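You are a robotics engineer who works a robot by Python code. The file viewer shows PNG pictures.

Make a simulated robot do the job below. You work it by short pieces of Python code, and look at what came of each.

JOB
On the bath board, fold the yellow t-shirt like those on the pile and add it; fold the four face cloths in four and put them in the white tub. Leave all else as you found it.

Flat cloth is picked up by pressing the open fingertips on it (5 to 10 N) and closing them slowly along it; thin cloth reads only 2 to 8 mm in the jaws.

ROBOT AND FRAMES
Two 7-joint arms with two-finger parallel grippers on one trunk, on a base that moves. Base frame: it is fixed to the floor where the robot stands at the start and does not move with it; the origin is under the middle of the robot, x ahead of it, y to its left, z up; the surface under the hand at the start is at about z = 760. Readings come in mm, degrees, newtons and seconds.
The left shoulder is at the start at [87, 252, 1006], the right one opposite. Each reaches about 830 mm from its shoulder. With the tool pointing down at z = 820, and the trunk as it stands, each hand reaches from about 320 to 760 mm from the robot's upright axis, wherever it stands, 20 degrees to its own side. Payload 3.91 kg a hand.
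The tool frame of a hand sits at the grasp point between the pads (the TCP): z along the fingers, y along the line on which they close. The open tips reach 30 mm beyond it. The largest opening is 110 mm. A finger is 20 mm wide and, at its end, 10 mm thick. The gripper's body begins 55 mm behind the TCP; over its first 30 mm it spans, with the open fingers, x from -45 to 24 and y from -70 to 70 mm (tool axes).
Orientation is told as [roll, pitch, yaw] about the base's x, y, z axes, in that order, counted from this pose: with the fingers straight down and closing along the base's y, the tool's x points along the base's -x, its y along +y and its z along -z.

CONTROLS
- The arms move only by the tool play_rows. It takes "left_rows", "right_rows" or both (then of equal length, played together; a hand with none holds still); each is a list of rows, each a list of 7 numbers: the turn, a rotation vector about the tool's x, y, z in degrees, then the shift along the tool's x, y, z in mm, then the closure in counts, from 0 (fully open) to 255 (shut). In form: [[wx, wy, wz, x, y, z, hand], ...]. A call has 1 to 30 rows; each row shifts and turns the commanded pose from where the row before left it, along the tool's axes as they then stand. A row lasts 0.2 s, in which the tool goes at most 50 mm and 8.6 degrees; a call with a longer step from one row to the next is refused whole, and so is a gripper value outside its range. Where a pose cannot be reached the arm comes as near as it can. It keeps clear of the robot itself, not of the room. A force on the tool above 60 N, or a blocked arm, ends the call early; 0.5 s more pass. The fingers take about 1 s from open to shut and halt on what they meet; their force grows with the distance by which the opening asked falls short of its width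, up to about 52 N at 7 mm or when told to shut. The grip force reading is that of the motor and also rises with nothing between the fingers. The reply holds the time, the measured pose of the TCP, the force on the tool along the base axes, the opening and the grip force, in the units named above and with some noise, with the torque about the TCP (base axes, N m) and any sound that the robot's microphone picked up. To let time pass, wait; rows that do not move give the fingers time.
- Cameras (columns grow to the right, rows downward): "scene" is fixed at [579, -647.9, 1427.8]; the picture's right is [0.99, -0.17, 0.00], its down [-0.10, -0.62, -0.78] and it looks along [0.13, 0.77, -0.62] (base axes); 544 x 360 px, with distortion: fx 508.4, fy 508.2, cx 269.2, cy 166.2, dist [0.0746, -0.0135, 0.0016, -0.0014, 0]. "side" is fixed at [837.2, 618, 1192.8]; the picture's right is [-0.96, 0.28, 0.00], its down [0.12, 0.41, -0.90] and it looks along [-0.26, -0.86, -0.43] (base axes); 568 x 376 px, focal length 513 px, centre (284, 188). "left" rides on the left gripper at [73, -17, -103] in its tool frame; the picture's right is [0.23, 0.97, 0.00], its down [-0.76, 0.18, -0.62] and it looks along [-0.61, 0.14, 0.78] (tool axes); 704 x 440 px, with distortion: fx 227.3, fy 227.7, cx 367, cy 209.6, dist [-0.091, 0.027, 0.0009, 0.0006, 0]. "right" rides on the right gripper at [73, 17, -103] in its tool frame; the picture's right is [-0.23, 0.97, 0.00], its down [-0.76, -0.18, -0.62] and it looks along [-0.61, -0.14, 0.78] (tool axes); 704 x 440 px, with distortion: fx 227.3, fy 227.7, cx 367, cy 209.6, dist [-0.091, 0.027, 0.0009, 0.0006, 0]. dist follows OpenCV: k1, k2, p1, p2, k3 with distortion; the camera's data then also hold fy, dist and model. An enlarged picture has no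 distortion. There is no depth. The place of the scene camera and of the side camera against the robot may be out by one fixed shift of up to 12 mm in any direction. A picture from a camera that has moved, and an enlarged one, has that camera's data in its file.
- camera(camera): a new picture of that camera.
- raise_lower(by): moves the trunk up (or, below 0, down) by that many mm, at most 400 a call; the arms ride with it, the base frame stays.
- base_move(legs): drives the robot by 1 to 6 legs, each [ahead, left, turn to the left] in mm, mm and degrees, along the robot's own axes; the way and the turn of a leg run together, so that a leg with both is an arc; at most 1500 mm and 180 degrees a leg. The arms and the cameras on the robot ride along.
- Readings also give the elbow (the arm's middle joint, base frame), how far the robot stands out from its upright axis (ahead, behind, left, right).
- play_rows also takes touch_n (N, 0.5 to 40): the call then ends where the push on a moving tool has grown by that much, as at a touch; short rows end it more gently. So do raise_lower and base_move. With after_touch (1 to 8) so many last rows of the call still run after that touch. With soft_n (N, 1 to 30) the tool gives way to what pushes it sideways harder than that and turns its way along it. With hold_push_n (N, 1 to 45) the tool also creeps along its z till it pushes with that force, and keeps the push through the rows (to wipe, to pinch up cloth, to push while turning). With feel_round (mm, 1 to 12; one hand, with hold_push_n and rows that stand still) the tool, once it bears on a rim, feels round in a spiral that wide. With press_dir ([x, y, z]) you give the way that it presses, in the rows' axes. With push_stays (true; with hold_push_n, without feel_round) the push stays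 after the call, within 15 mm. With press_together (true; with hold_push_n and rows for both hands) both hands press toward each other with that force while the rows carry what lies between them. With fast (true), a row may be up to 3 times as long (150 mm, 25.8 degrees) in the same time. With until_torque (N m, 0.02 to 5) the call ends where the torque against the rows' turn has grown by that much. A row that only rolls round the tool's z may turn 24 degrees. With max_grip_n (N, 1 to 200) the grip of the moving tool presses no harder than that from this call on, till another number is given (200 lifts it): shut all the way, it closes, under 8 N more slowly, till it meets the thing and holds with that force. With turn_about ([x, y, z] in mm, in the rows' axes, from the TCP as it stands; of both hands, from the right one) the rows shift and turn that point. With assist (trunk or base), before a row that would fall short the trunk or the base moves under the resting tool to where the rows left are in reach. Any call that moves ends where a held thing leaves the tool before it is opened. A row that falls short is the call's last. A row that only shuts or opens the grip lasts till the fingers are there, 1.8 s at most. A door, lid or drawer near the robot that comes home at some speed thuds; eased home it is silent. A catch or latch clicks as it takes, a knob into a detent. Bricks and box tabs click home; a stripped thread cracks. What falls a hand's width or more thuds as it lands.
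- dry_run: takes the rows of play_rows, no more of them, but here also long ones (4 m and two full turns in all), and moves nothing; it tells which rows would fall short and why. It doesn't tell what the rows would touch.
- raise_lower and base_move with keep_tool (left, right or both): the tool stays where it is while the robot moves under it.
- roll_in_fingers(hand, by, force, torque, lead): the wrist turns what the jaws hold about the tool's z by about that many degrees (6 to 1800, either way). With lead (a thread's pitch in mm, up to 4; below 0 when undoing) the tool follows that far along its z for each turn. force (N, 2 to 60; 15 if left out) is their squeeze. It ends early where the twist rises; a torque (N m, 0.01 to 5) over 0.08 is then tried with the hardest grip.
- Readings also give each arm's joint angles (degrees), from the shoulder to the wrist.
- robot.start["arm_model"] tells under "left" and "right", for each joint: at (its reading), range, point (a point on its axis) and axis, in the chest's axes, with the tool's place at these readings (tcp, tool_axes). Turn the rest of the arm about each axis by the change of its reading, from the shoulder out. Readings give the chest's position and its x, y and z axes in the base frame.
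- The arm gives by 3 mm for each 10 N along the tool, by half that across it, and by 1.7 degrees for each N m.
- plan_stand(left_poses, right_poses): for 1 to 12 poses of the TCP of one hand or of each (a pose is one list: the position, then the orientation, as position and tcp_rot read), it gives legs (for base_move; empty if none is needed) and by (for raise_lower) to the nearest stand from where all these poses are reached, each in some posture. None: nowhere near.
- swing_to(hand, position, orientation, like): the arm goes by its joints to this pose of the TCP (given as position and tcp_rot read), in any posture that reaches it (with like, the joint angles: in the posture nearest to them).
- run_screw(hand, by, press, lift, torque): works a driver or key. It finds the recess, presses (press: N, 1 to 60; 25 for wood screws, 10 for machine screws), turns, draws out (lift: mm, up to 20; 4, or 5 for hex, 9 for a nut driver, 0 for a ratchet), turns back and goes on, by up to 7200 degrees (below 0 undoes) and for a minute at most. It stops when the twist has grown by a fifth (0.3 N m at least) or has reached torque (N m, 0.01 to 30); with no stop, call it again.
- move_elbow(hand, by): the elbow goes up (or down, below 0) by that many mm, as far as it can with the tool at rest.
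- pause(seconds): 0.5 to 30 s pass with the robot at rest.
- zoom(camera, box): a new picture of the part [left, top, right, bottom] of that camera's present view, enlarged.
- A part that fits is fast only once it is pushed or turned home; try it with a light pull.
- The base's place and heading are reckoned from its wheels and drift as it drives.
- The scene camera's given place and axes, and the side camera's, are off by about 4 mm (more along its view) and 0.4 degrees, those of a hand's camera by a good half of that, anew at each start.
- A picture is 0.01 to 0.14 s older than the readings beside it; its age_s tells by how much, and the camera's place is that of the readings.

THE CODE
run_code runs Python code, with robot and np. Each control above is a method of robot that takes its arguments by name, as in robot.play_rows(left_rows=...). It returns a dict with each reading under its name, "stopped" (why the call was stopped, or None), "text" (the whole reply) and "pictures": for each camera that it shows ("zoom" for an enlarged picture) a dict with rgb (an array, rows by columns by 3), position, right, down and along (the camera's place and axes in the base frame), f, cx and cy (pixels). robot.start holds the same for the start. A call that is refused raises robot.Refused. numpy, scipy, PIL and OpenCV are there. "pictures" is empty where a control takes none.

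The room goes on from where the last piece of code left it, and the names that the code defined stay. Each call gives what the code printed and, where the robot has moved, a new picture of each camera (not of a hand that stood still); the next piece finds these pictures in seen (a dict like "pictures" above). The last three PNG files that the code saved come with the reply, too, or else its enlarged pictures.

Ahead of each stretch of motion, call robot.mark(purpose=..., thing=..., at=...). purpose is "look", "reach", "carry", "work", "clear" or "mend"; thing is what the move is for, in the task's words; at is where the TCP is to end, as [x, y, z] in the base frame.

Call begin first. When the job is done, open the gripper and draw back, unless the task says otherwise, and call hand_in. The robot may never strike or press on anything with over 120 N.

Request:
begin()

```text
The code runs in /workdir/runs/start0.
time: 0.0
left_position: [409.1, 136.5, 1011.4]
left_tcp_rot: [-0.2, -0.4, 0.1]
left_wrist_force: [0.0, 0.0, 0.0]
left_ft_torque: [0.0, 0.0, 0.0]
left_finger_gap: 110.0
left_gripper_force: 0.0
left_joint angles: [152.6, 37.4, -85.1, 115.4, -61.4, 99.1, -98.6]
left_elbow: [336.9, 430.9, 1137.1]
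right_position: [538.0, -251.5, 921.2]
right_tcp_rot: [0.0, -0.1, 0.3]
right_wrist_force: [0.0, 0.0, 0.0]
right_ft_torque: [0.0, 0.0, 0.0]
right_finger_gap: 110.0
right_gripper_force: 0.0
right_joint angles: [140.2, 46.8, -92.3, 98.6, 101.3, -96.8, 51.9]
right_elbow: [328.0, -473.9, 1069.1]
trunk travel left (down, up): [-265.0, 249.0]
robot x, y, heading: [2.8, 0.5, 0.3]
stands out: [590.0, 320.0, 500.0, 540.0]
chest position: [70.1, -0.1, 1017.6]
chest axes: [[0.815, 0.0, -0.5794], [0.0, 1.0, 0.0], [0.5794, 0.0, 0.815]]
at 0 s; pictures: scene, right, left, side
```

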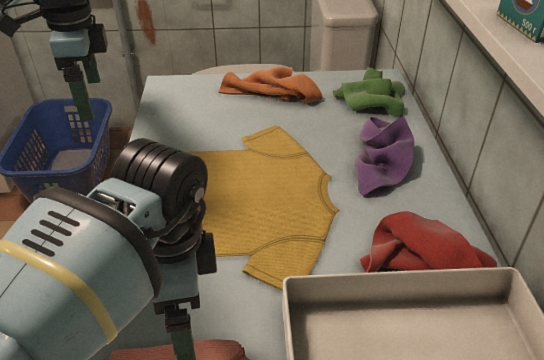

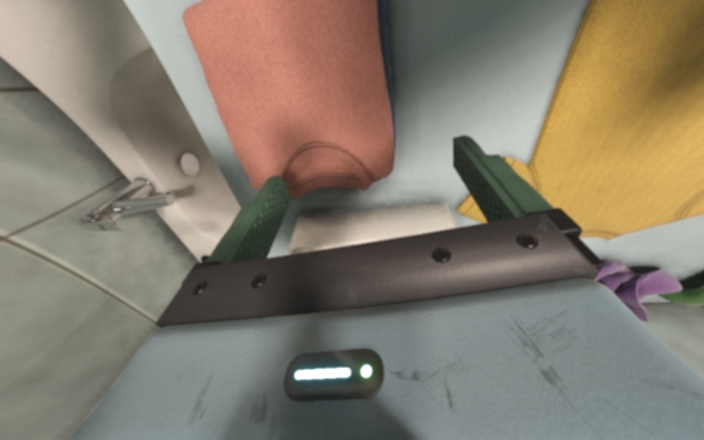

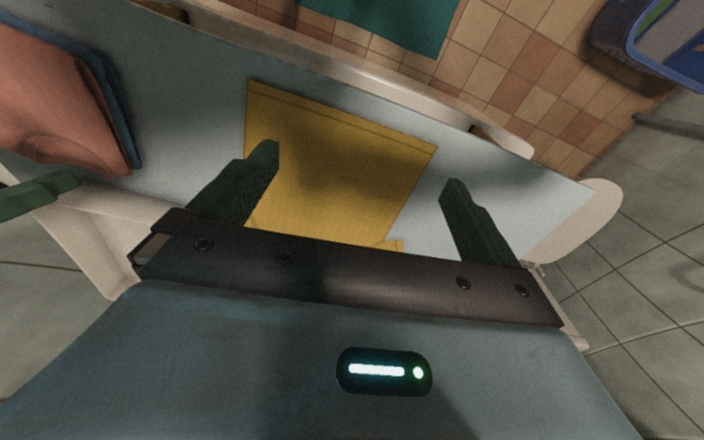

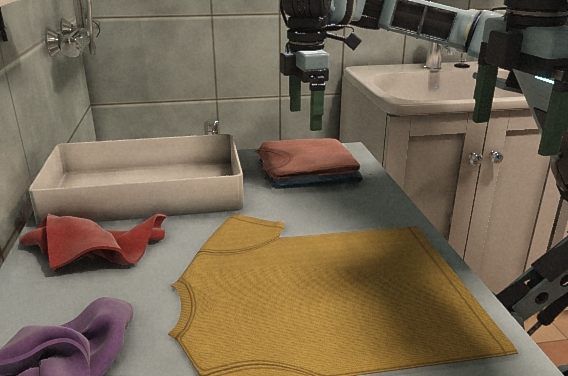

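```python
import numpy as np, cv2
from PIL import Image
st=robot.start
print(st.keys())
for k,v in st['pictures'].items():
    print(k,{a:(b if a!='rgb' else b.shape) for a,b in v.items()})
print(st['arm_model'])
z=robot.zoom(camera='side',box=[230,110,390,216])
Image.fromarray(z['pictures']['zoom']['rgb']).save('a.png')
print({a:(b if a!='rgb' else b.shape) for a,b in z['pictures']['zoom'].items()})
z=robot.zoom(camera='right',box=[150,0,450,230])
Image.fromarray(z['pictures']['zoom']['rgb']).save('b.png')
z=robot.zoom(camera='scene',box=[190,50,450,222])
Image.fromarray(z['pictures']['zoom']['rgb']).save('c.png')
```

```text
dict_keys(['stopped', 'text', 'time', 'left_position', 'left_tcp_rot', 'left_wrist_force', 'left_ft_torque', 'left_finger_gap', 'left_gripper_force', 'left_joint angles', 'left_elbow', 'right_position', 'right_tcp_rot', 'right_wrist_force', 'right_ft_torque', 'right_finger_gap', 'right_gripper_force', 'right_joint angles', 'right_elbow', 'trunk travel left (down, up)', 'robot x, y, heading', 'stands out', 'chest position', 'chest axes', 'pictures', 'arm_model'])
scene {'position': array([ 579. , -647.9, 1427.8]), 'right': array([ 0.986 , -0.1665,  0.    ]), 'down': array([-0.104 , -0.6162, -0.7807]), 'along': array([ 0.1299,  0.7698, -0.625 ]), 'f': 508.4, 'cx': 269.2, 'cy': 166.2, 'fy': 508.2, 'dist': array([ 0.0746, -0.0135,  0.0016, -0.0014,  0.    ]), 'model': 'radial', 'age_s': 0.092, 'rgb': (360, 544, 3)}
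right {'position': array([ 464.5, -234.3, 1023.3]), 'right': array([0.2226, 0.9749, 0.0029]), 'down': array([ 0.7602, -0.1754,  0.6255]), 'along': array([ 0.6104, -0.137 , -0.7802]), 'f': 227.3, 'cx': 367.0, 'cy': 209.6, 'fy': 227.7, 'dist': array([-0.091 ,  0.027 ,  0.0009,  0.0006,  0.    ]), 'model': 'radial', 'age_s': 0.016, 'rgb': (440, 704, 3)}
left {'position': array([ 335.2,  119. , 1113.9]), 'right': array([-0.2279,  0.9736, -0.0035]), 'down': array([0.7557, 0.1791, 0.63  ]), 'along': array([ 0.614 ,  0.1409, -0.7766]), 'f': 227.3, 'cx': 367.0, 'cy': 209.6, 'fy': 227.7, 'dist': array([-0.091 ,  0.027 ,  0.0009,  0.0006,  0.    ]), 'model': 'radial', 'age_s': 0.033, 'rgb': (440, 704, 3)}
side {'position': array([ 837.2,  618. , 1192.8]), 'right': array([-0.9585,  0.285 ,  0.    ]), 'down': array([ 0.1228,  0.4129, -0.9025]), 'along': array([-0.2572, -0.865 , -0.4308]), 'f': 513.3, 'cx': 284.0, 'cy': 188.0, 'age_s': 0.076, 'rgb': (376, 568, 3)}
{'left': {'at': [152.55, 37.44, -85.06, 115.44, -61.38, 99.15, -98.6], 'range': [[-66.0, 170.0], [-23.0, 147.0], [-147.0, 147.0], [2.0, 144.0], [-164.0, 164.0], [-115.0, 115.0], [-172.0, 172.0]], 'point': [[20.0, 182.0, 0.0], [20.0, 252.0, 0.0], [56.5, 312.7, 70.4], [147.9, 430.6, 251.8], [163.0, 341.0, 299.8], [168.3, 137.2, 345.5], [200.6, 137.0, 300.9]], 'axis': [[0.0, -1.0, 0.0], [-0.8874, 0.0, 0.4609], [-0.366, -0.6079, -0.7047], [0.9083, -0.0684, -0.4127], [-0.0258, 0.9755, -0.2185], [0.8017, 0.1508, 0.5785], [-0.5855, 0.0031, 0.8106]], 'slides': [False, False, False, False, False, False, False], 'tcp': [279.6, 136.6, 191.5], 'tool_axes': [[-0.8106, -0.0013, -0.5855], [0.0008, 1.0, -0.0033], [0.5855, -0.0031, -0.8106]]}, 'right': {'at': [140.22, 46.82, -92.28, 98.6, 101.26, -96.8, 51.94], 'range': [[-66.0, 170.0], [-23.0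, 147.0], [-147.0, 147.0], [2.0, 144.0], [-164.0, 164.0], [-115.0, 115.0], [-172.0, 172.0]], 'point': [[20.0, -182.0, 0.0], [20.0, -252.0, 0.0], [63.7, -324.8, 52.5], [180.6, -474.2, 191.0], [237.7, -415.6, 253.3], [326.6, -251.6, 347.2], [358.6, -251.6, 302.5]], 'axis': [[0.0, -1.0, 0.0], [0.7685, 0.0, -0.6399], [0.4378, -0.7293, 0.5258], [-0.7493, 0.0272, 0.6616], [0.4258, 0.785, 0.45], [0.6438, -0.6123, 0.459], [0.5809, 0.0005, -0.814]], 'slides': [False, False, False, False, False, False, False], 'tcp': [437.0, -251.5, 192.6], 'tool_axes': [[-0.814, -0.0054, -0.5809], [-0.0047, 1.0, -0.0027], [0.5809, 0.0005, -0.814]]}}
{'position': array([ 837.2,  618. , 1192.8]), 'right': array([-0.9585,  0.285 ,  0.    ]), 'down': array([ 0.1228,  0.4129, -0.9025]), 'along': array([-0.2572, -0.865 , -0.4308]), 'f': 1820.6, 'cx': 191.8, 'cy': 276.7, 'age_s': 0.076, 'rgb': (376, 568, 3)}
at 0 s; pictures: a.png, b.png, c.png
```

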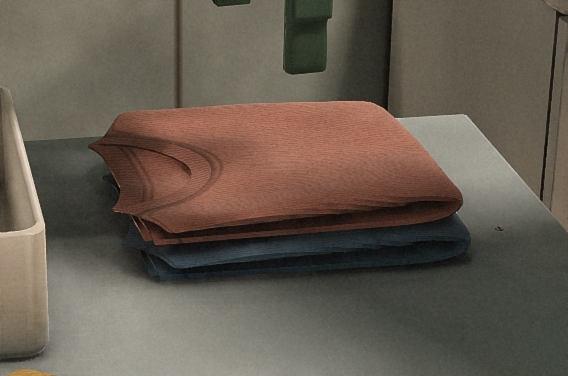

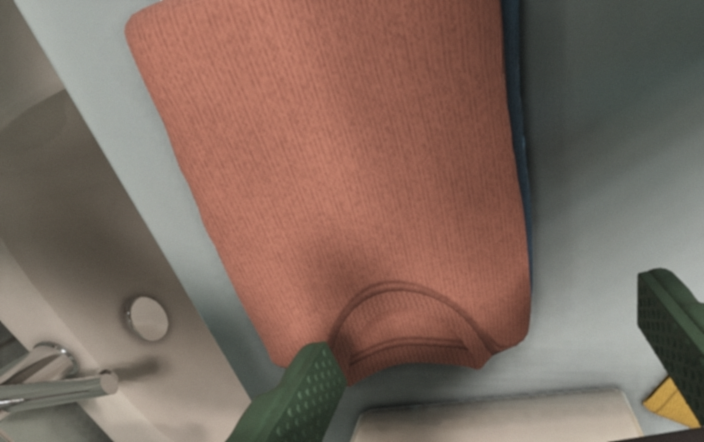

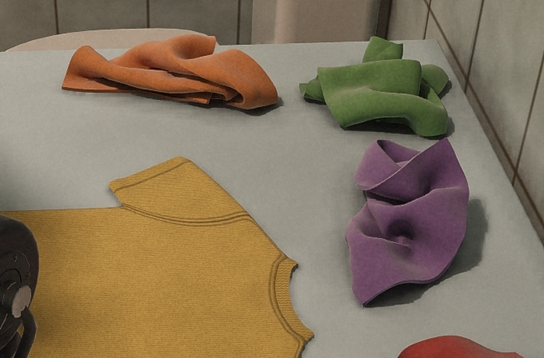

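```python
import numpy as np, cv2
from PIL import Image
from scipy.spatial.transform import Rotation as Rot
def proj(c,P):
    P=np.asarray(P,float); d=P-np.asarray(c['position'])
    X=d@c['right'];Y=d@c['down'];Z=d@c['along']
    Zs=np.where(Z>1e-3,Z,1e-3)
    x=X/Zs;y=Y/Zs
    r2=x*x+y*y
    if 'dist' in c and c['dist'] is not None:
        k1,k2,p1,p2,k3=c['dist']
        rad=1+k1*r2+k2*r2*r2+k3*r2**3
        xd=x*rad+2*p1*x*y+p2*(r2+2*x*x); yd=y*rad+p1*(r2+2*y*y)+2*p2*x*y
        bad=(r2>(4.5 if c['f']<300 else 1.5))|(Z<=0)
        x=np.where(bad,1e3,xd);y=np.where(bad,1e3,yd)
    return np.stack([c['cx']+c['f']*x,c['cy']+c.get('fy',c['f'])*y],-1)
def ray(c,uv):
    uv=np.asarray(uv,float)
    x=(uv[...,0]-c['cx'])/c['f'];y=(uv[...,1]-c['cy'])/c.get('fy',c['f'])
    if 'dist' in c and c['dist'] is not None:
        k1,k2,p1,p2,k3=c['dist'];xd,yd=x.copy(),y.copy()
        for i in range(60):
            r2=x*x+y*y;rad=1+k1*r2+k2*r2*r2+k3*r2**3
            x=(xd-(2*p1*x*y+p2*(r2+2*x*x)))/rad;y=(yd-(p1*(r2+2*y*y)+2*p2*x*y))/rad
    d=x[...,None]*c['right']+y[...,None]*c['down']+c['along']
    return d/np.linalg.norm(d,axis=-1,keepdims=True)
def bp(c,uv,z=760):
    d=ray(c,uv);t=(z-c['position'][2])/d[...,2]
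    return c['position']+t[...,None]*d
def tri(obs):
    A=np.zeros((3,3));b=np.zeros(3)
    for c,uv in obs:
        d=ray(c,uv);M=np.eye(3)-np.outer(d,d);A+=M;b+=M@c['position']
    P=np.linalg.solve(A,b)
    return P,[float(np.linalg.norm(np.cross(P-c['position'],ray(c,uv)))) for c,uv in obs]
def ortho(c,xr=(250,1050),yr=(-550,650),z=760,s=1.0,grid=50):
    # picture: up = +x, left = +y
    xs=np.arange(xr[1],xr[0],-1/s);ys=np.arange(yr[1],yr[0],-1/s)
    X,Y=np.meshgrid(xs,ys,indexing='ij')
    uv=proj(c,np.stack([X,Y,np.full_like(X,z)],-1)).astype(np.float32)
    im=cv2.remap(np.ascontiguousarray(c['rgb']),uv[...,0],uv[...,1],cv2.INTER_CUBIC)
    if grid:
        ov=im.copy()
        for x in range(int(np.ceil(xr[0]/grid)*grid),int(xr[1])+1,grid):
            r=int(round((xr[1]-x)*s));cv2.line(ov,(0,r),(im.shape[1],r),(255,255,255),1)
        for y in range(int(np.ceil(yr[0]/grid)*grid),int(yr[1])+1,grid):
            q=int(round((yr[1]-y)*s));cv2.line(ov,(q,0),(q,im.shape[0]),(255,255,255),1)
        im=cv2.addWeighted(im,0.75,ov,0.25,0)
        for x in range(int(np.ceil(xr[0]/grid)*grid),int(xr[1])+1,grid):
            r=int(round((xr[1]-x)*s));cv2.putText(im,str(x),(2,r+4),0,0.38,(0,255,255),1)
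        for y in range(int(np.ceil(yr[0]/grid)*grid),int(yr[1])+1,grid):
            q=int(round((yr[1]-y)*s));cv2.putText(im,str(y),(q-12,10),0,0.38,(0,255,255),1)
    return im
def save(im,n): Image.fromarray(im).save(n)
P0=st['pictures']
save(ortho(P0['scene']),'a.png');save(ortho(P0['side']),'b.png');save(ortho(P0['left']),'c.png')
```

```text
at 0 s; pictures: a.png, b.png, c.png
```

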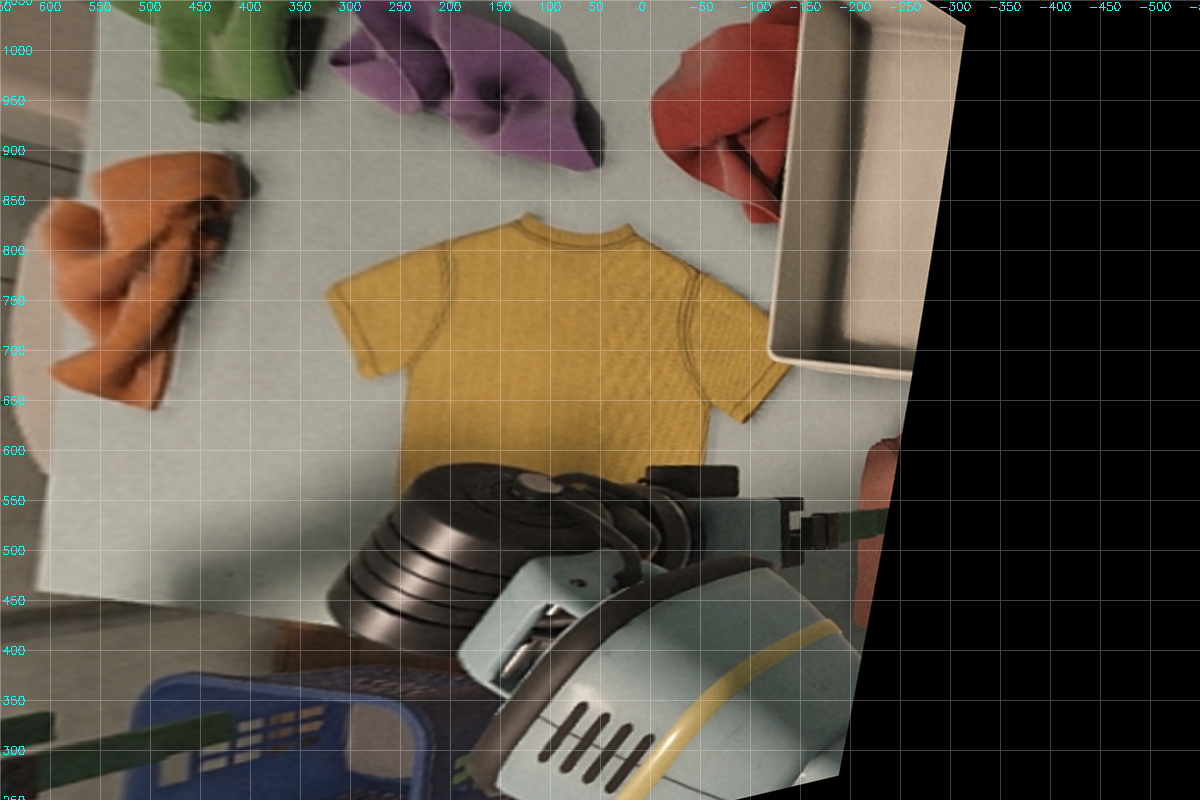

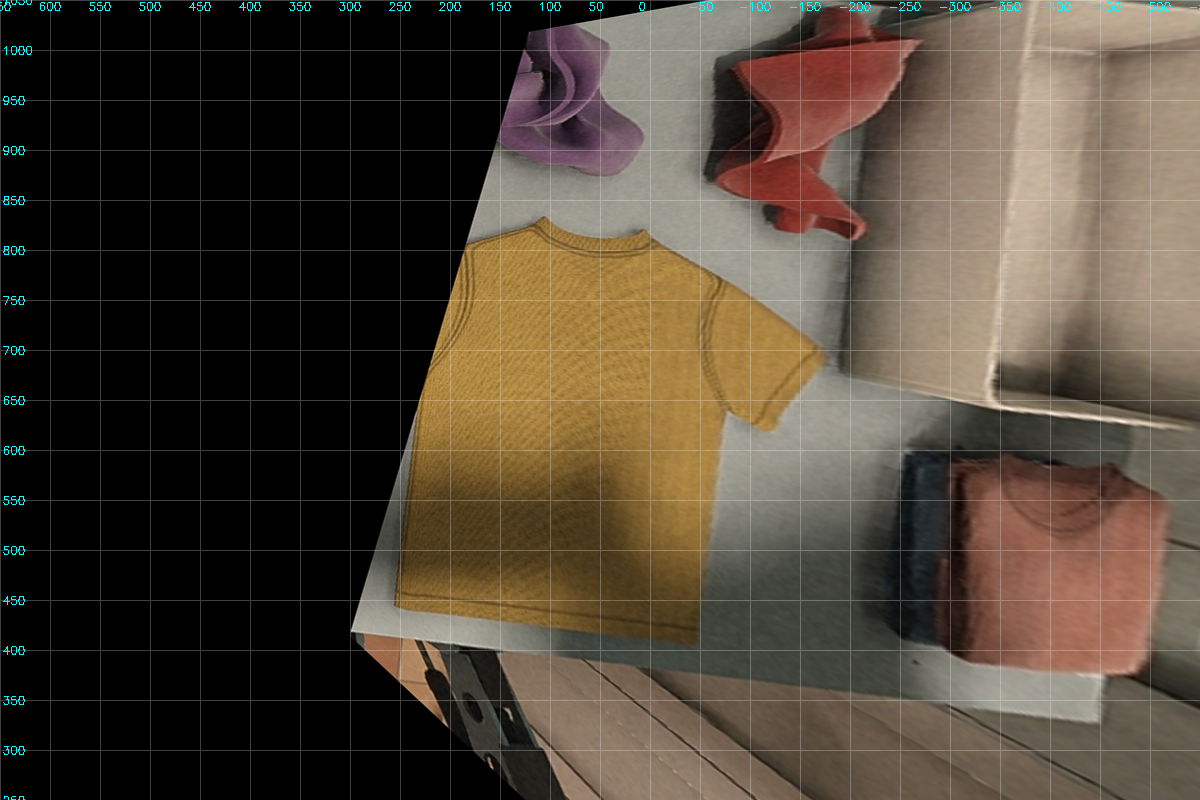

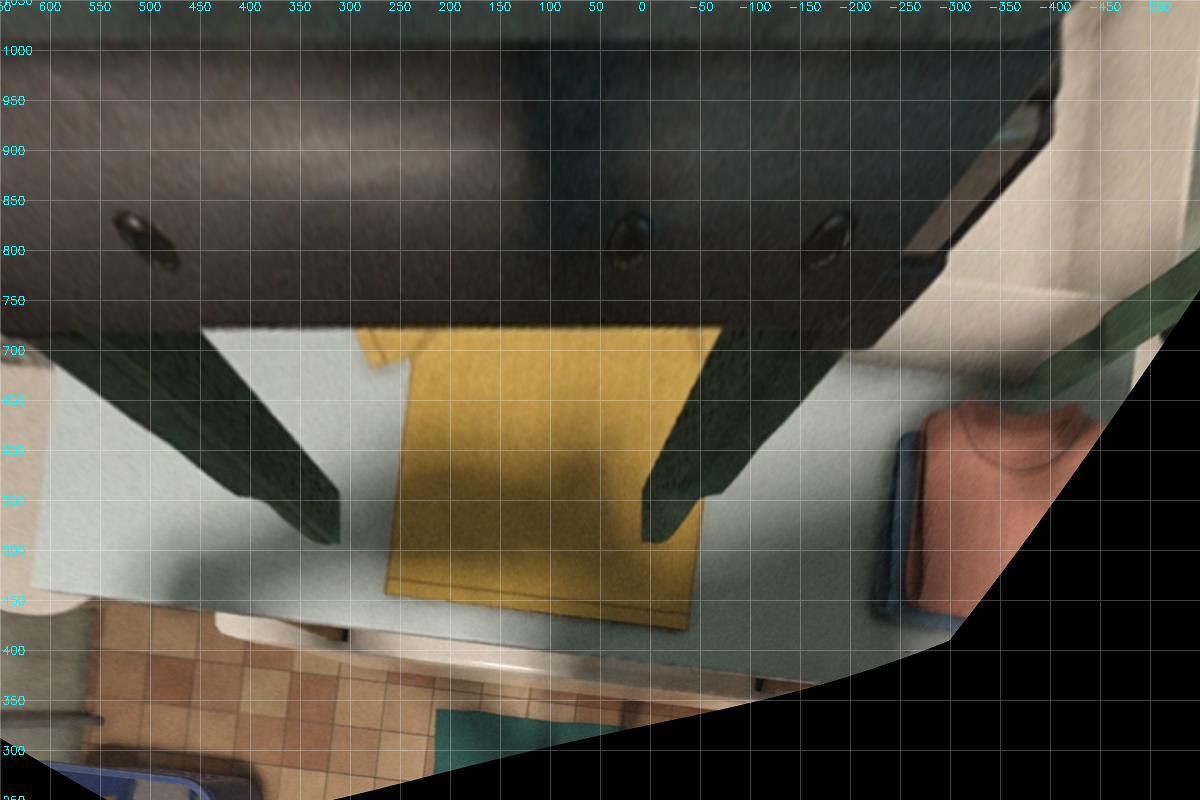

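```python
import time
def Z(cam,box):
    return robot.zoom(camera=cam,box=[int(b) for b in box])['pictures']['zoom']
z1=Z('side',[0,190,180,309]);z2=Z('side',[0,270,160,376]);z3=Z('side',[10,110,270,282]);z4=Z('scene',[330,190,510,309])
z5=Z('scene',[210,50,335,133]);z6=Z('scene',[320,55,430,128]);z7=Z('scene',[320,110,456,200]);z8=Z('scene',[270,180,542,360])
def tile(zs,n=2):
    h=max(z['rgb'].shape[0] for z in zs);w=max(z['rgb'].shape[1] for z in zs)
    rows=(len(zs)+n-1)//n
    im=np.zeros((rows*h,n*w,3),np.uint8)
    for i,z in enumerate(zs):
        a=z['rgb'];im[(i//n)*h:(i//n)*h+a.shape[0],(i%n)*w:(i%n)*w+a.shape[1]]=a
    return im
save(tile([z1,z2,z3,z4]),'a.png');save(tile([z5,z6,z7,z8]),'b.png')
print([m for m in dir(robot) if not m.startswith('_')])
for p in ([800,150,790,0,0,0],[900,60,790,0,0,0],[900,60,790,0,-30,0],[950,400,790,0,-30,0],[950,400,790,0,-45,0],[700,500,790,0,0,0],[450,250,790,0,0,0]):
    r=robot.plan_stand(left_poses=[p]);print(p,r.get('text'))
```

```text
['Refused', 'start']
[800, 150, 790, 0, 0, 0] legs: [[75.0, 0.0, 0.0], [0.0, 0.0, -30.0]]
by: -100.0
[900, 60, 790, 0, 0, 0] legs: [[75.0, 0.0, 0.0], [0.0, 0.0, -60.0]]
by: -100.0
[900, 60, 790, 0, -30, 0] legs: [[75.0, -75.0, 0.0], [0.0, 0.0, -30.0]]
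by: -100.0
[950, 400, 790, 0, -30, 0] legs: [[75.0, 300.0, 0.0], [0.0, 0.0, -60.0]]
by: -100.0
[950, 400, 790, 0, -45, 0] legs: [[75.0, 150.0, 0.0], [0.0, 0.0, -30.0]]
by: -200.0
[700, 500, 790, 0, 0, 0] legs: [[75.0, 75.0, 0.0], [0.0, 0.0, -15.0]]
by: 0.0
[450, 250, 790, 0, 0, 0] legs: []
by: 0.0
at 0 s; pictures: scene, side, a.png, b.png
```

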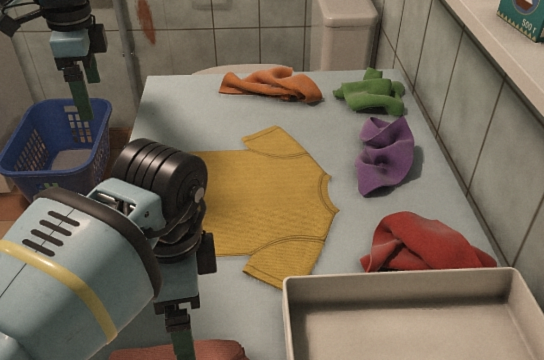

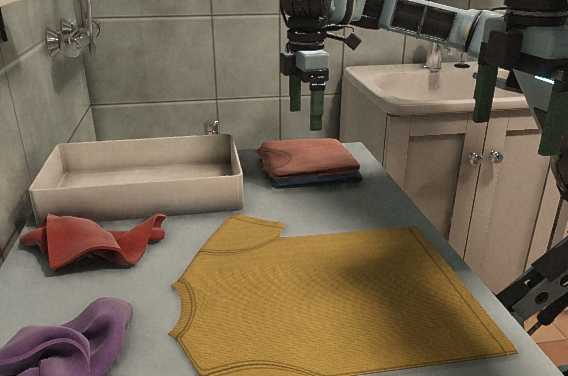

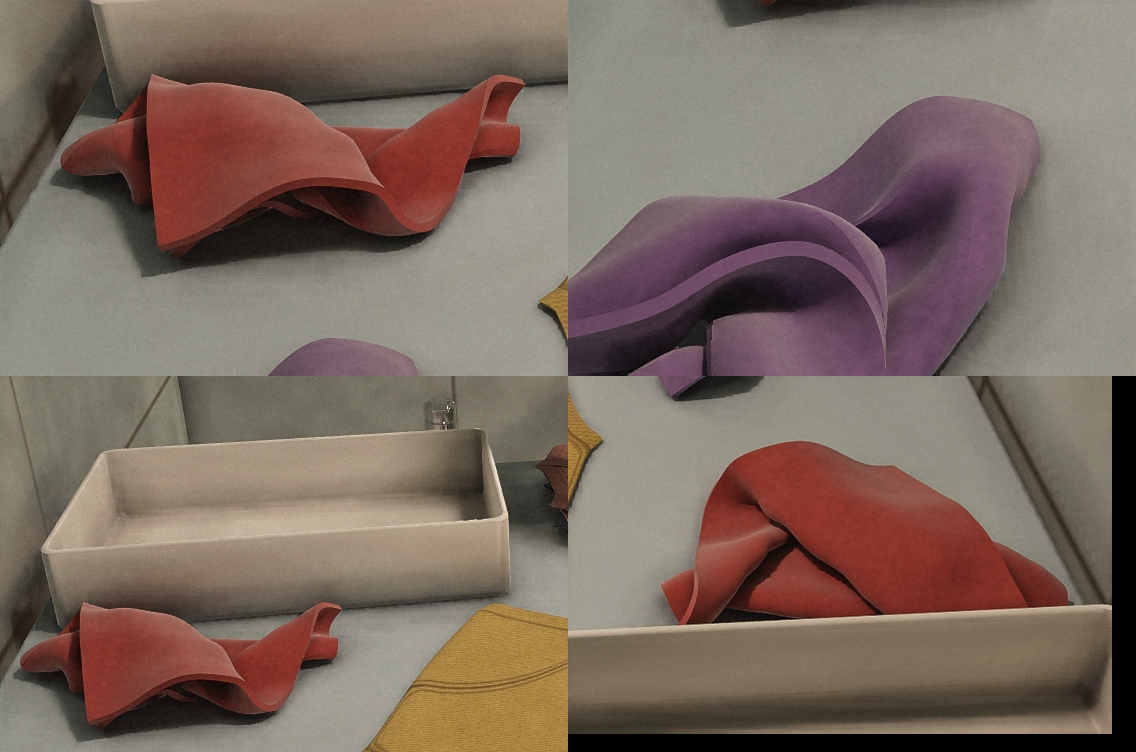

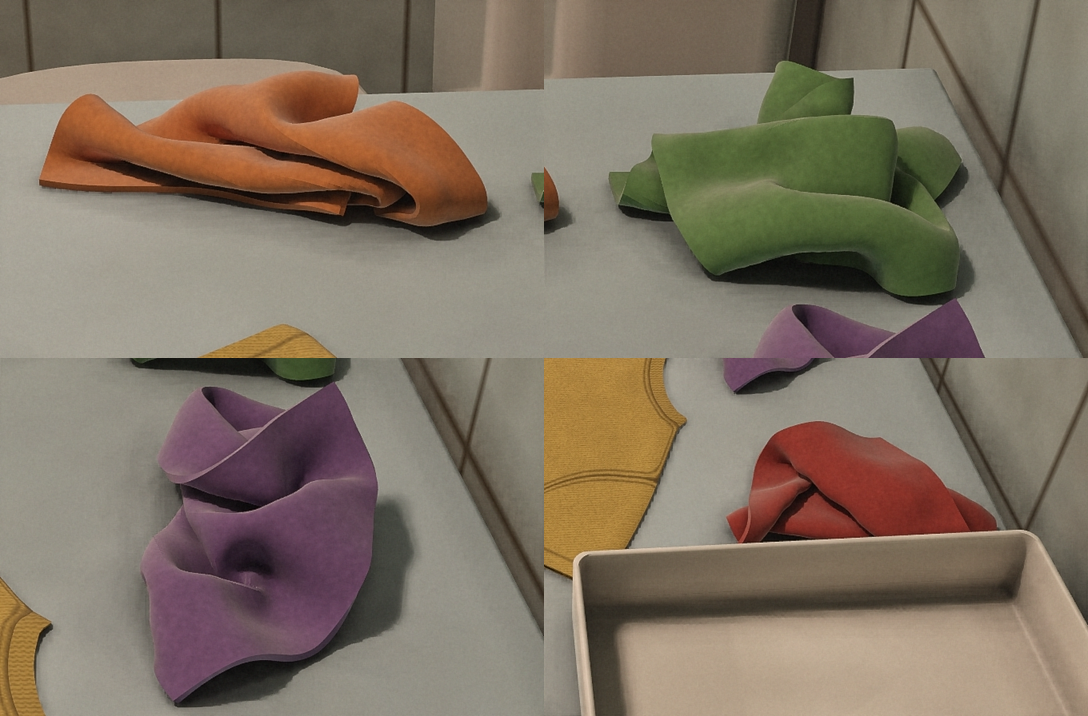

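```python
TH=np.radians(-7.0)
EU=np.array([np.cos(TH),np.sin(TH),0]);EV=np.array([-np.sin(TH),np.cos(TH),0]);EZ=np.array([0,0,1.])
BM=np.stack([EU,EV,EZ],1)  # board->base
def toB(P): return np.asarray(P,float)@BM
def toW(Q): return np.asarray(Q,float)@BM.T
def camB(c,off=(0,0,0)):
    d=dict(c)
    for k in('position','right','down','along'): d[k]=toB(c[k])
    d['position']=d['position']+np.asarray(off,float)
    return d
za=Z('side',[250,125,370,205]);zb=Z('left',[0,10,200,190]);zc=Z('side',[315,150,375,195]);zd=Z('side',[250,145,310,195])
save(tile([za,zb,zc,zd]),'a.png')
save(np.hstack([ortho(camB(P0['right']),(380,720),(-450,-150),z=808,s=2),ortho(camB(P0['side']),(380,720),(-450,-150),z=808,s=2)]),'b.png')
save(ortho(camB(P0['side']),(350,1120),(-500,400),z=760,s=1.2),'c.png')
```

```text
at 0 s; pictures: a.png, b.png, c.png
```

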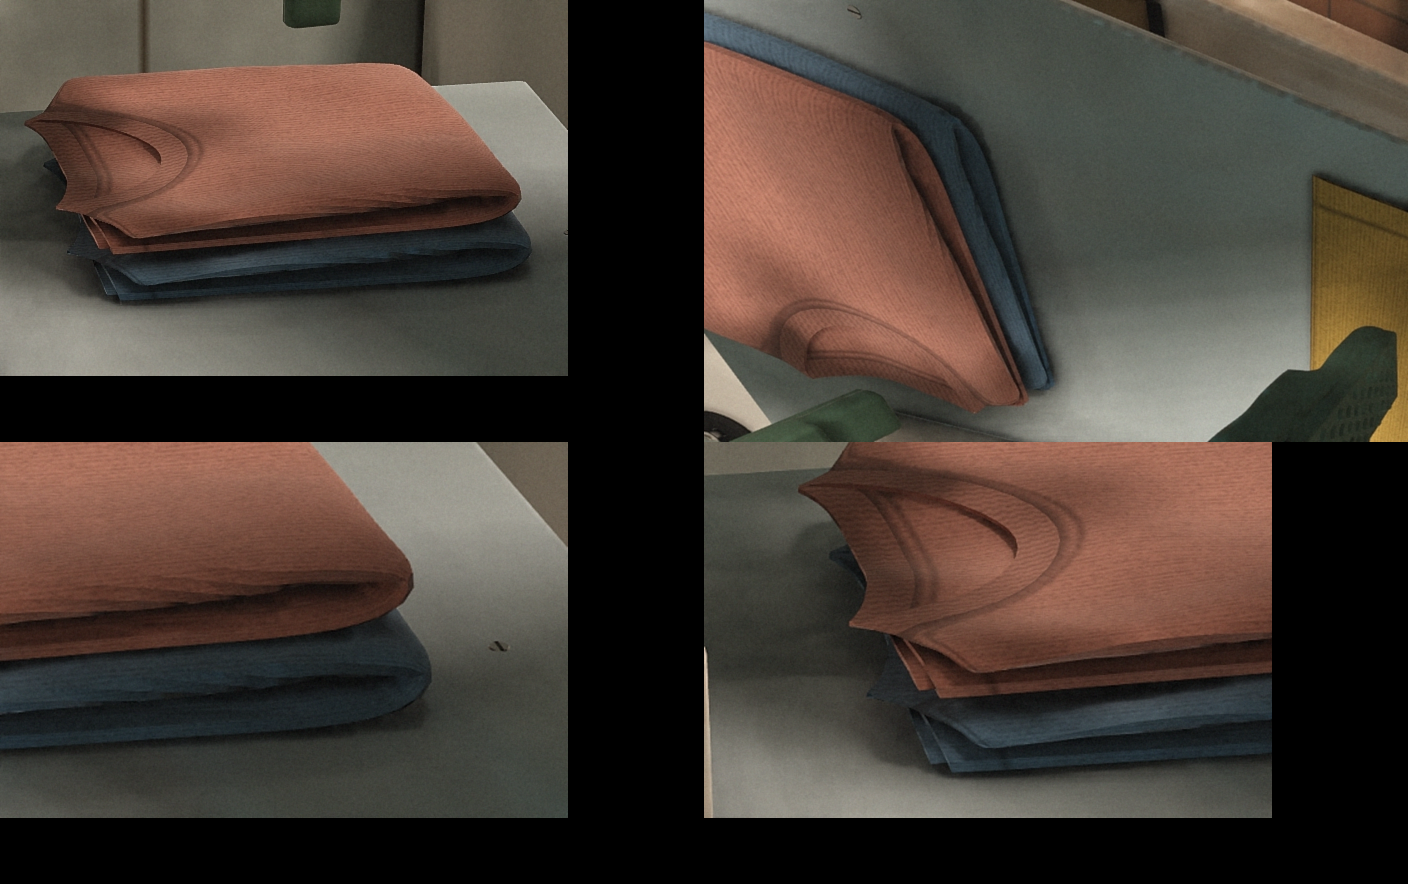

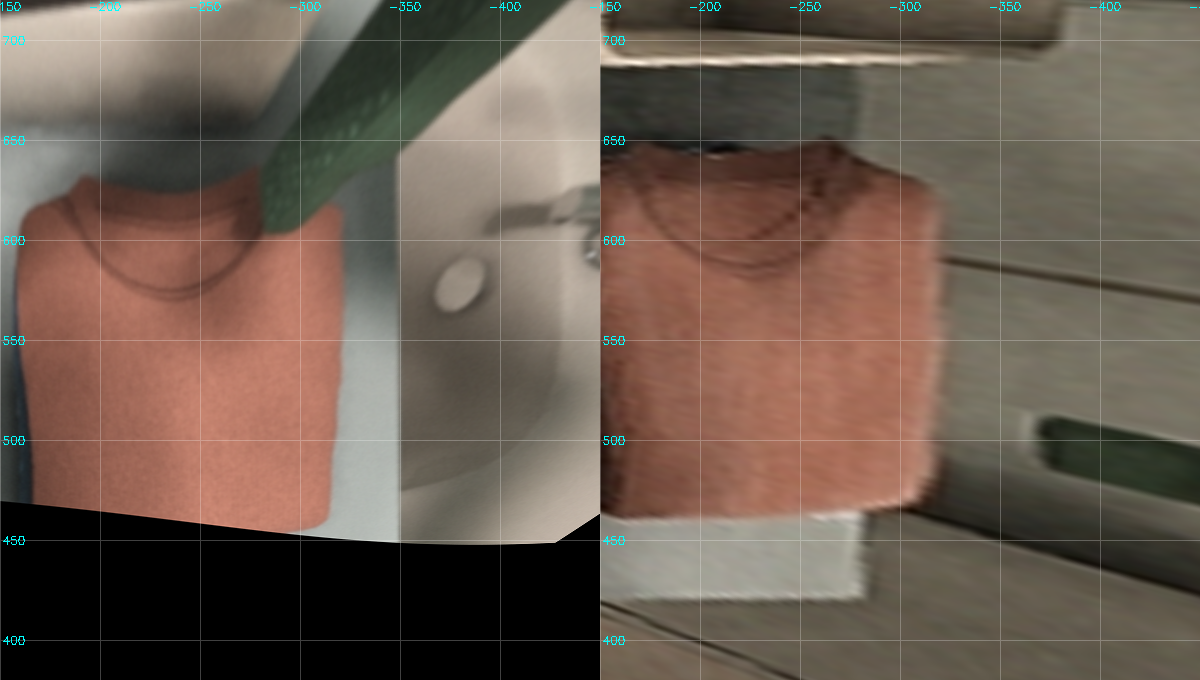

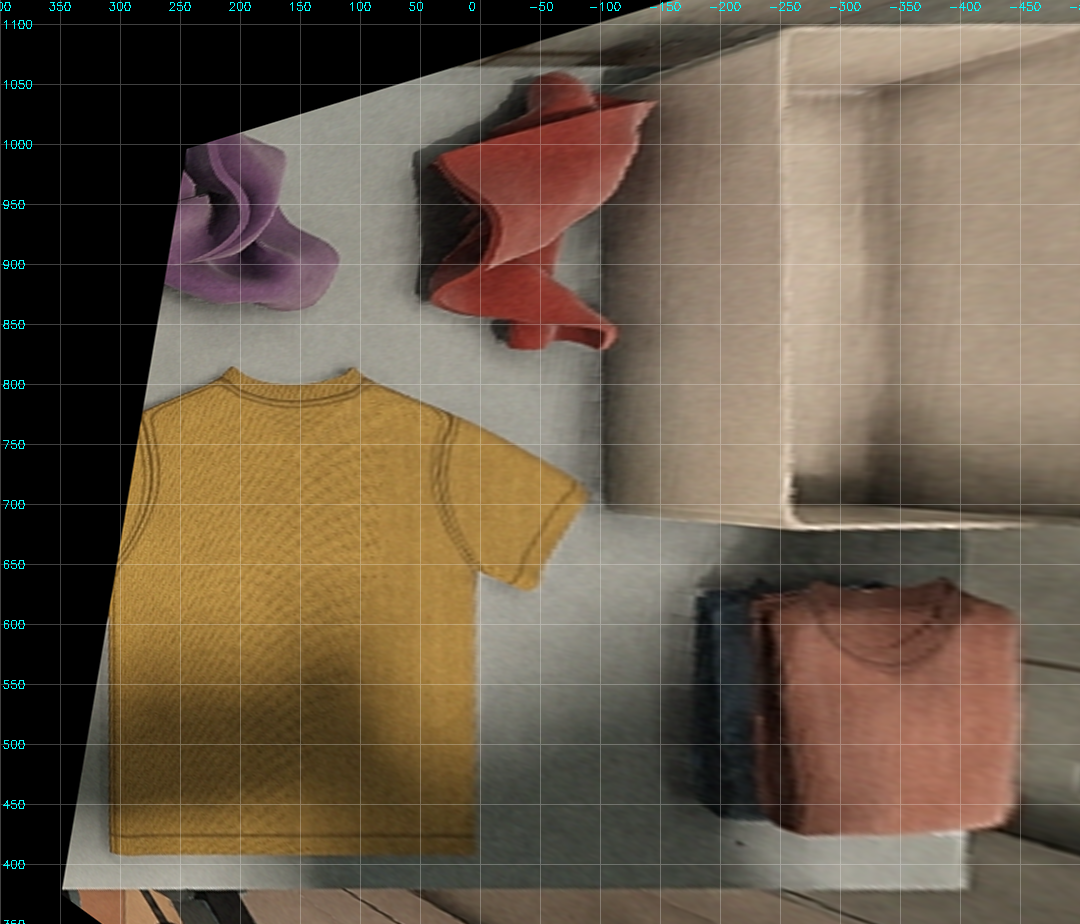

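```python
R0=np.diag([-1.,1,-1])
def RfromRPY(rpy): return Rot.from_euler('xyz',rpy,degrees=True).as_matrix()@R0
def RPYfromR(R): return Rot.from_matrix(R@R0.T).as_euler('xyz',degrees=True)
S=dict(st)
def pose(h,s=None):
    s=s or S
    return np.array(s[h+'_position'],float),RfromRPY(s[h+'_tcp_rot'])
def fingerpts(h,s=None):
    s=s or S;p,R=pose(h,s);g=s[h+'_finger_gap']/2;out=[]
    for sg in(1,-1):
        out.append(np.array([p+R@np.array([x,sg*y,z]) for z in(30,0) for x,y in((-10,g),(10,g),(10,g+10),(-10,g+10))]))
    return out
def drawf(c,h,off=(0,0,0),s=None,k=1):
    im=cv2.resize(c['rgb'],None,fx=k,fy=k,interpolation=cv2.INTER_CUBIC) if k!=1 else c['rgb'].copy()
    cc=dict(c);cc['position']=c['position']+np.asarray(off,float)
    for F in fingerpts(h,s):
        uv=(proj(cc,F)+0.5)*k-0.5
        for a,b in((0,1),(1,2),(2,3),(3,0),(0,4),(1,5),(2,6),(3,7)):
            cv2.line(im,tuple(np.round(uv[a]*16).astype(int)),tuple(np.round(uv[b]*16).astype(int)),(255,0,0),1,cv2.LINE_AA,4)
    return im
zs=[Z('side',[262,72,358,136]),Z('side',[460,90,568,162]),Z('scene',[36,62,132,126]),Z('scene',[130,296,226,360])]
save(tile([{'rgb':drawf(z,h)} for z,h in zip(zs,['right','left','left','right'])]),'a.png')
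zs2=[Z('left',[200,100,540,290]),Z('right',[200,100,540,290])]
save(tile([{'rgb':drawf(z,h)} for z,h in zip(zs2,['left','right'])]),'b.png')
```

```text
at 0 s; pictures: a.png, b.png
```

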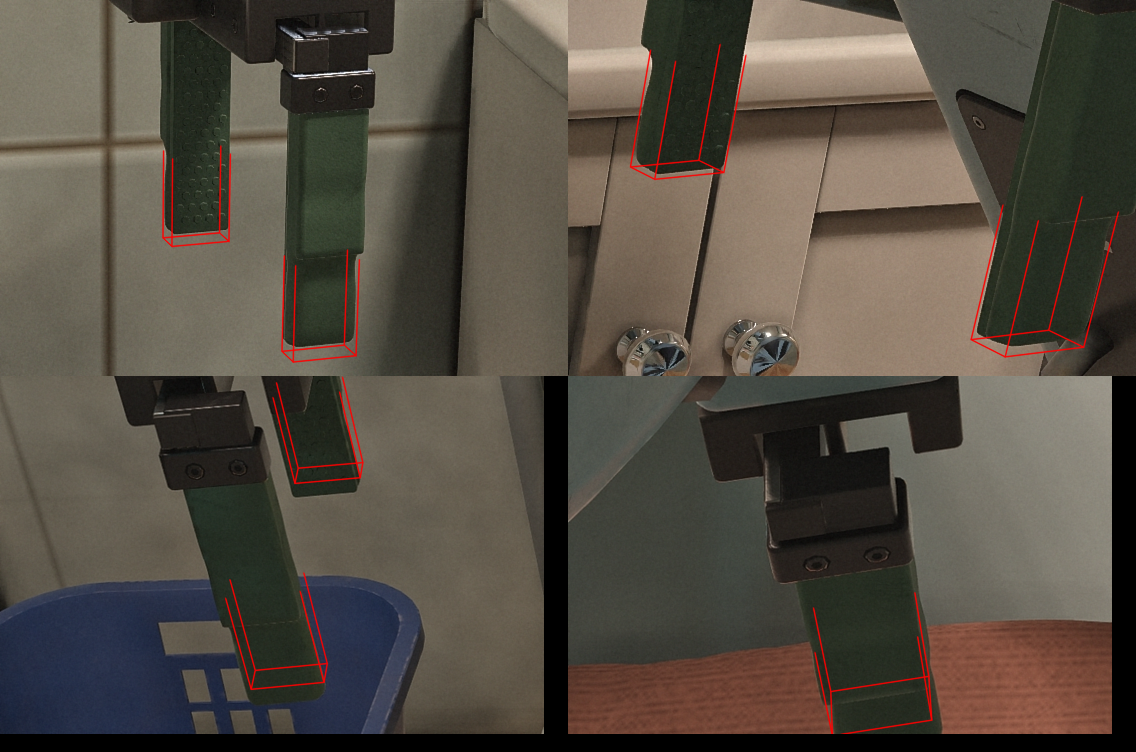

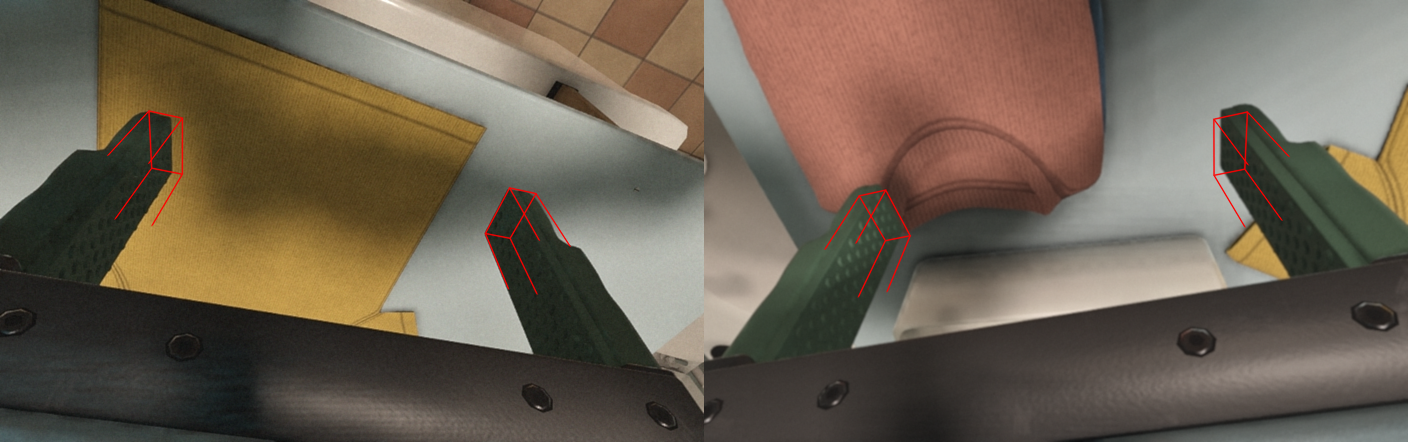

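```python
save(ortho(camB(P0['left']),(-100,700),(-500,900),z=0,s=0.8,grid=100),'a.png')
save(Z('side',[400,200,568,376])['rgb'],'b.png')
import itertools
for p in ([900,500,790,0,-30,0],[950,600,790,0,-30,0],[980,700,790,0,-30,0],[1000,450,790,0,-45,0],[950,200,790,0,-45,0],[900,-100,790,0,-45,0],[900,-300,790,0,-45,0],[1000,200,790,0,-45,0],[1000,0,790,0,-45,0],[1050,400,790,0,-50,0]):
    r=robot.plan_stand(left_poses=[p]);print(p,r.get('text').replace('\n',' '))
```

```text
[900, 500, 790, 0, -30, 0] legs: [[75.0, 300.0, 0.0], [0.0, 0.0, -30.0]] by: -100.0
[950, 600, 790, 0, -30, 0] legs: [[150.0, 525.0, 0.0], [0.0, 0.0, -30.0]] by: 0.0
[980, 700, 790, 0, -30, 0] legs: [[150.0, 525.0, 0.0], [0.0, 0.0, -30.0]] by: -100.0
[1000, 450, 790, 0, -45, 0] legs: [[75.0, 375.0, 0.0], [0.0, 0.0, -60.0]] by: -100.0
[950, 200, 790, 0, -45, 0] legs: [[75.0, 0.0, 0.0], [0.0, 0.0, -30.0]] by: -100.0
[900, -100, 790, 0, -45, 0] legs: [[75.0, -75.0, 0.0], [0.0, 0.0, -30.0]] by: -100.0
[900, -300, 790, 0, -45, 0] legs: [[75.0, -75.0, 0.0], [0.0, 0.0, -60.0]] by: 0.0
[1000, 200, 790, 0, -45, 0] legs: [[75.0, 150.0, 0.0], [0.0, 0.0, -60.0]] by: -100.0
[1000, 0, 790, 0, -45, 0] legs: [[75.0, 0.0, 0.0], [0.0, 0.0, -60.0]] by: -100.0
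[1050, 400, 790, 0, -50, 0] legs: [[150.0, 525.0, 0.0], [0.0, 0.0, -60.0]] by: -100.0
at 0 s; pictures: scene, side, a.png, b.png
```

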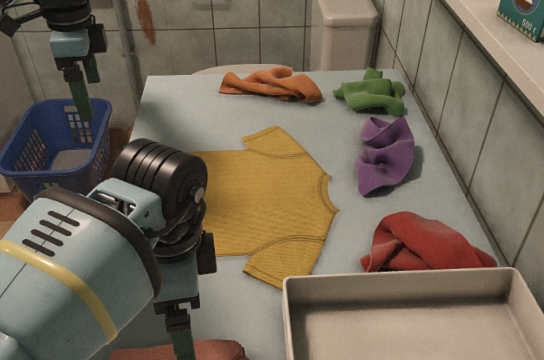

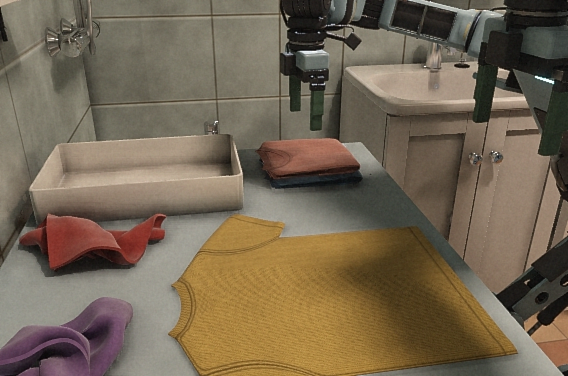

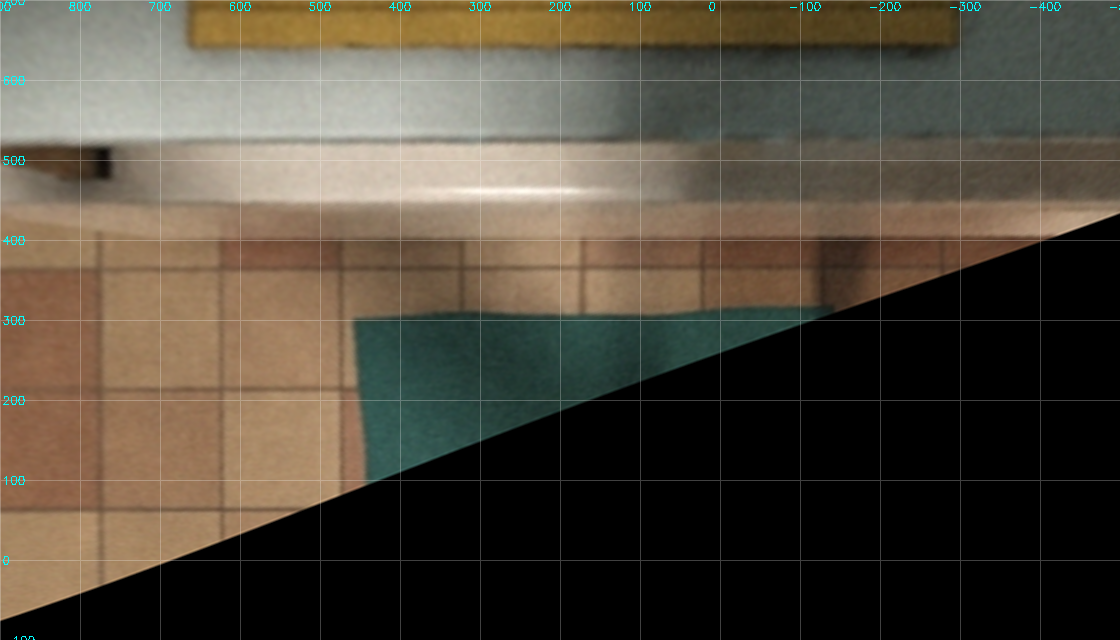

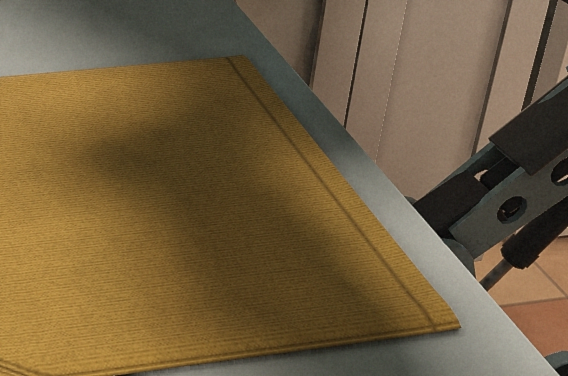

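```python
from scipy.spatial.transform import Slerp
from scipy.optimize import least_squares
AM=st['arm_model']
def fk(h,q):
    m=AM[h];R=np.eye(3);t=np.zeros(3);pts=[]
    for i in range(7):
        p=np.array(m['point'][i]);a=np.array(m['axis'][i]);a=a/np.linalg.norm(a)
        pts.append(R@p+t)
        th=np.radians(q[i]-m['at'][i]);K=np.array([[0,-a[2],a[1]],[a[2],0,-a[0]],[-a[1],a[0],0]])
        Ri=np.eye(3)+np.sin(th)*K+(1-np.cos(th))*K@K
        t=t+R@(p-Ri@p);R=R@Ri
    return R@np.array(m['tcp'])+t,R@np.array(m['tool_axes']).T,np.array(pts)
def chest(s=None):
    s=s or S
    return np.array(s['chest position']),np.array(s['chest axes']).T
cp,cR=chest()
for h in('left','right'):
    p,R,pts=fk(h,S[h+'_joint angles']);print(cp+cR@p,RPYfromR(cR@R),np.round(pts@cR.T+cp))
    print(np.linalg.norm(np.diff(np.vstack([pts,p]),axis=0),axis=1))
r=robot.dry_run(left_rows=[[0,0,45,100,0,0,0]]);print(r)
r=robot.dry_run(left_rows=[[0,0,0,-100,-300,0,0],[0,0,0,0,-80,80,0]],right_rows=[[0]*7,[0]*7]);print(r['text'])
r=robot.dry_run(left_rows=[[0,0,0,-500,0,200,0]]);print(r['text'])
```

```text
[ 409.14480857  136.22236245 1011.82382613] [-0.19949497 -0.48084258  0.09049488] [[  86.  182. 1006.]
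 [  86.  252. 1006.]
 [ 157.  313. 1042.]
 [ 337.  430. 1137.]
 [ 377.  341. 1168.]
 [ 407.  137. 1202.]
 [ 408.  137. 1147.]]
[ 70.          99.86440807 234.86236395 102.76268778 208.9282652
  55.06804881 134.94265449]
[ 537.69191948 -251.42172368  921.09851616] [ 0.03532774 -0.03738978  0.36984563] [[  86. -182. 1006.]
 [  86. -252. 1006.]
 [ 152. -325. 1023.]
 [ 328. -474. 1069.]
 [ 411. -416. 1086.]
 [ 538. -252. 1111.]
 [ 538. -252. 1056.]]
[ 70.          99.82875337 234.87916042 102.83802799 208.84544525
  54.97353909 134.99844444]
{'stopped': None, 'text': 'every row is in reach', 'every row is in reach': '', 'pictures': {}}
left hand would fall short: row 1, 2 (row 1: the arm would meet the robot's body; short by 50.0 mm and 0.0 degrees; no clear posture reaches the last pose from here; it does with the base 71.0 mm ahead and -71.0 to the left and the trunk moved by 150.0; with assist the robot looks for a place from which the rows are in reach)
left hand would fall short: row 1 (row 1: the arm is stretched; short by 209.0 mm and 0.0 degrees; no clear posture reaches the last pose from here; it does with the base 300.0 mm ahead and 0.0 to the left; with assist the robot looks for a place from which the rows are in reach)
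at 0 s; pictures: scene, side
```

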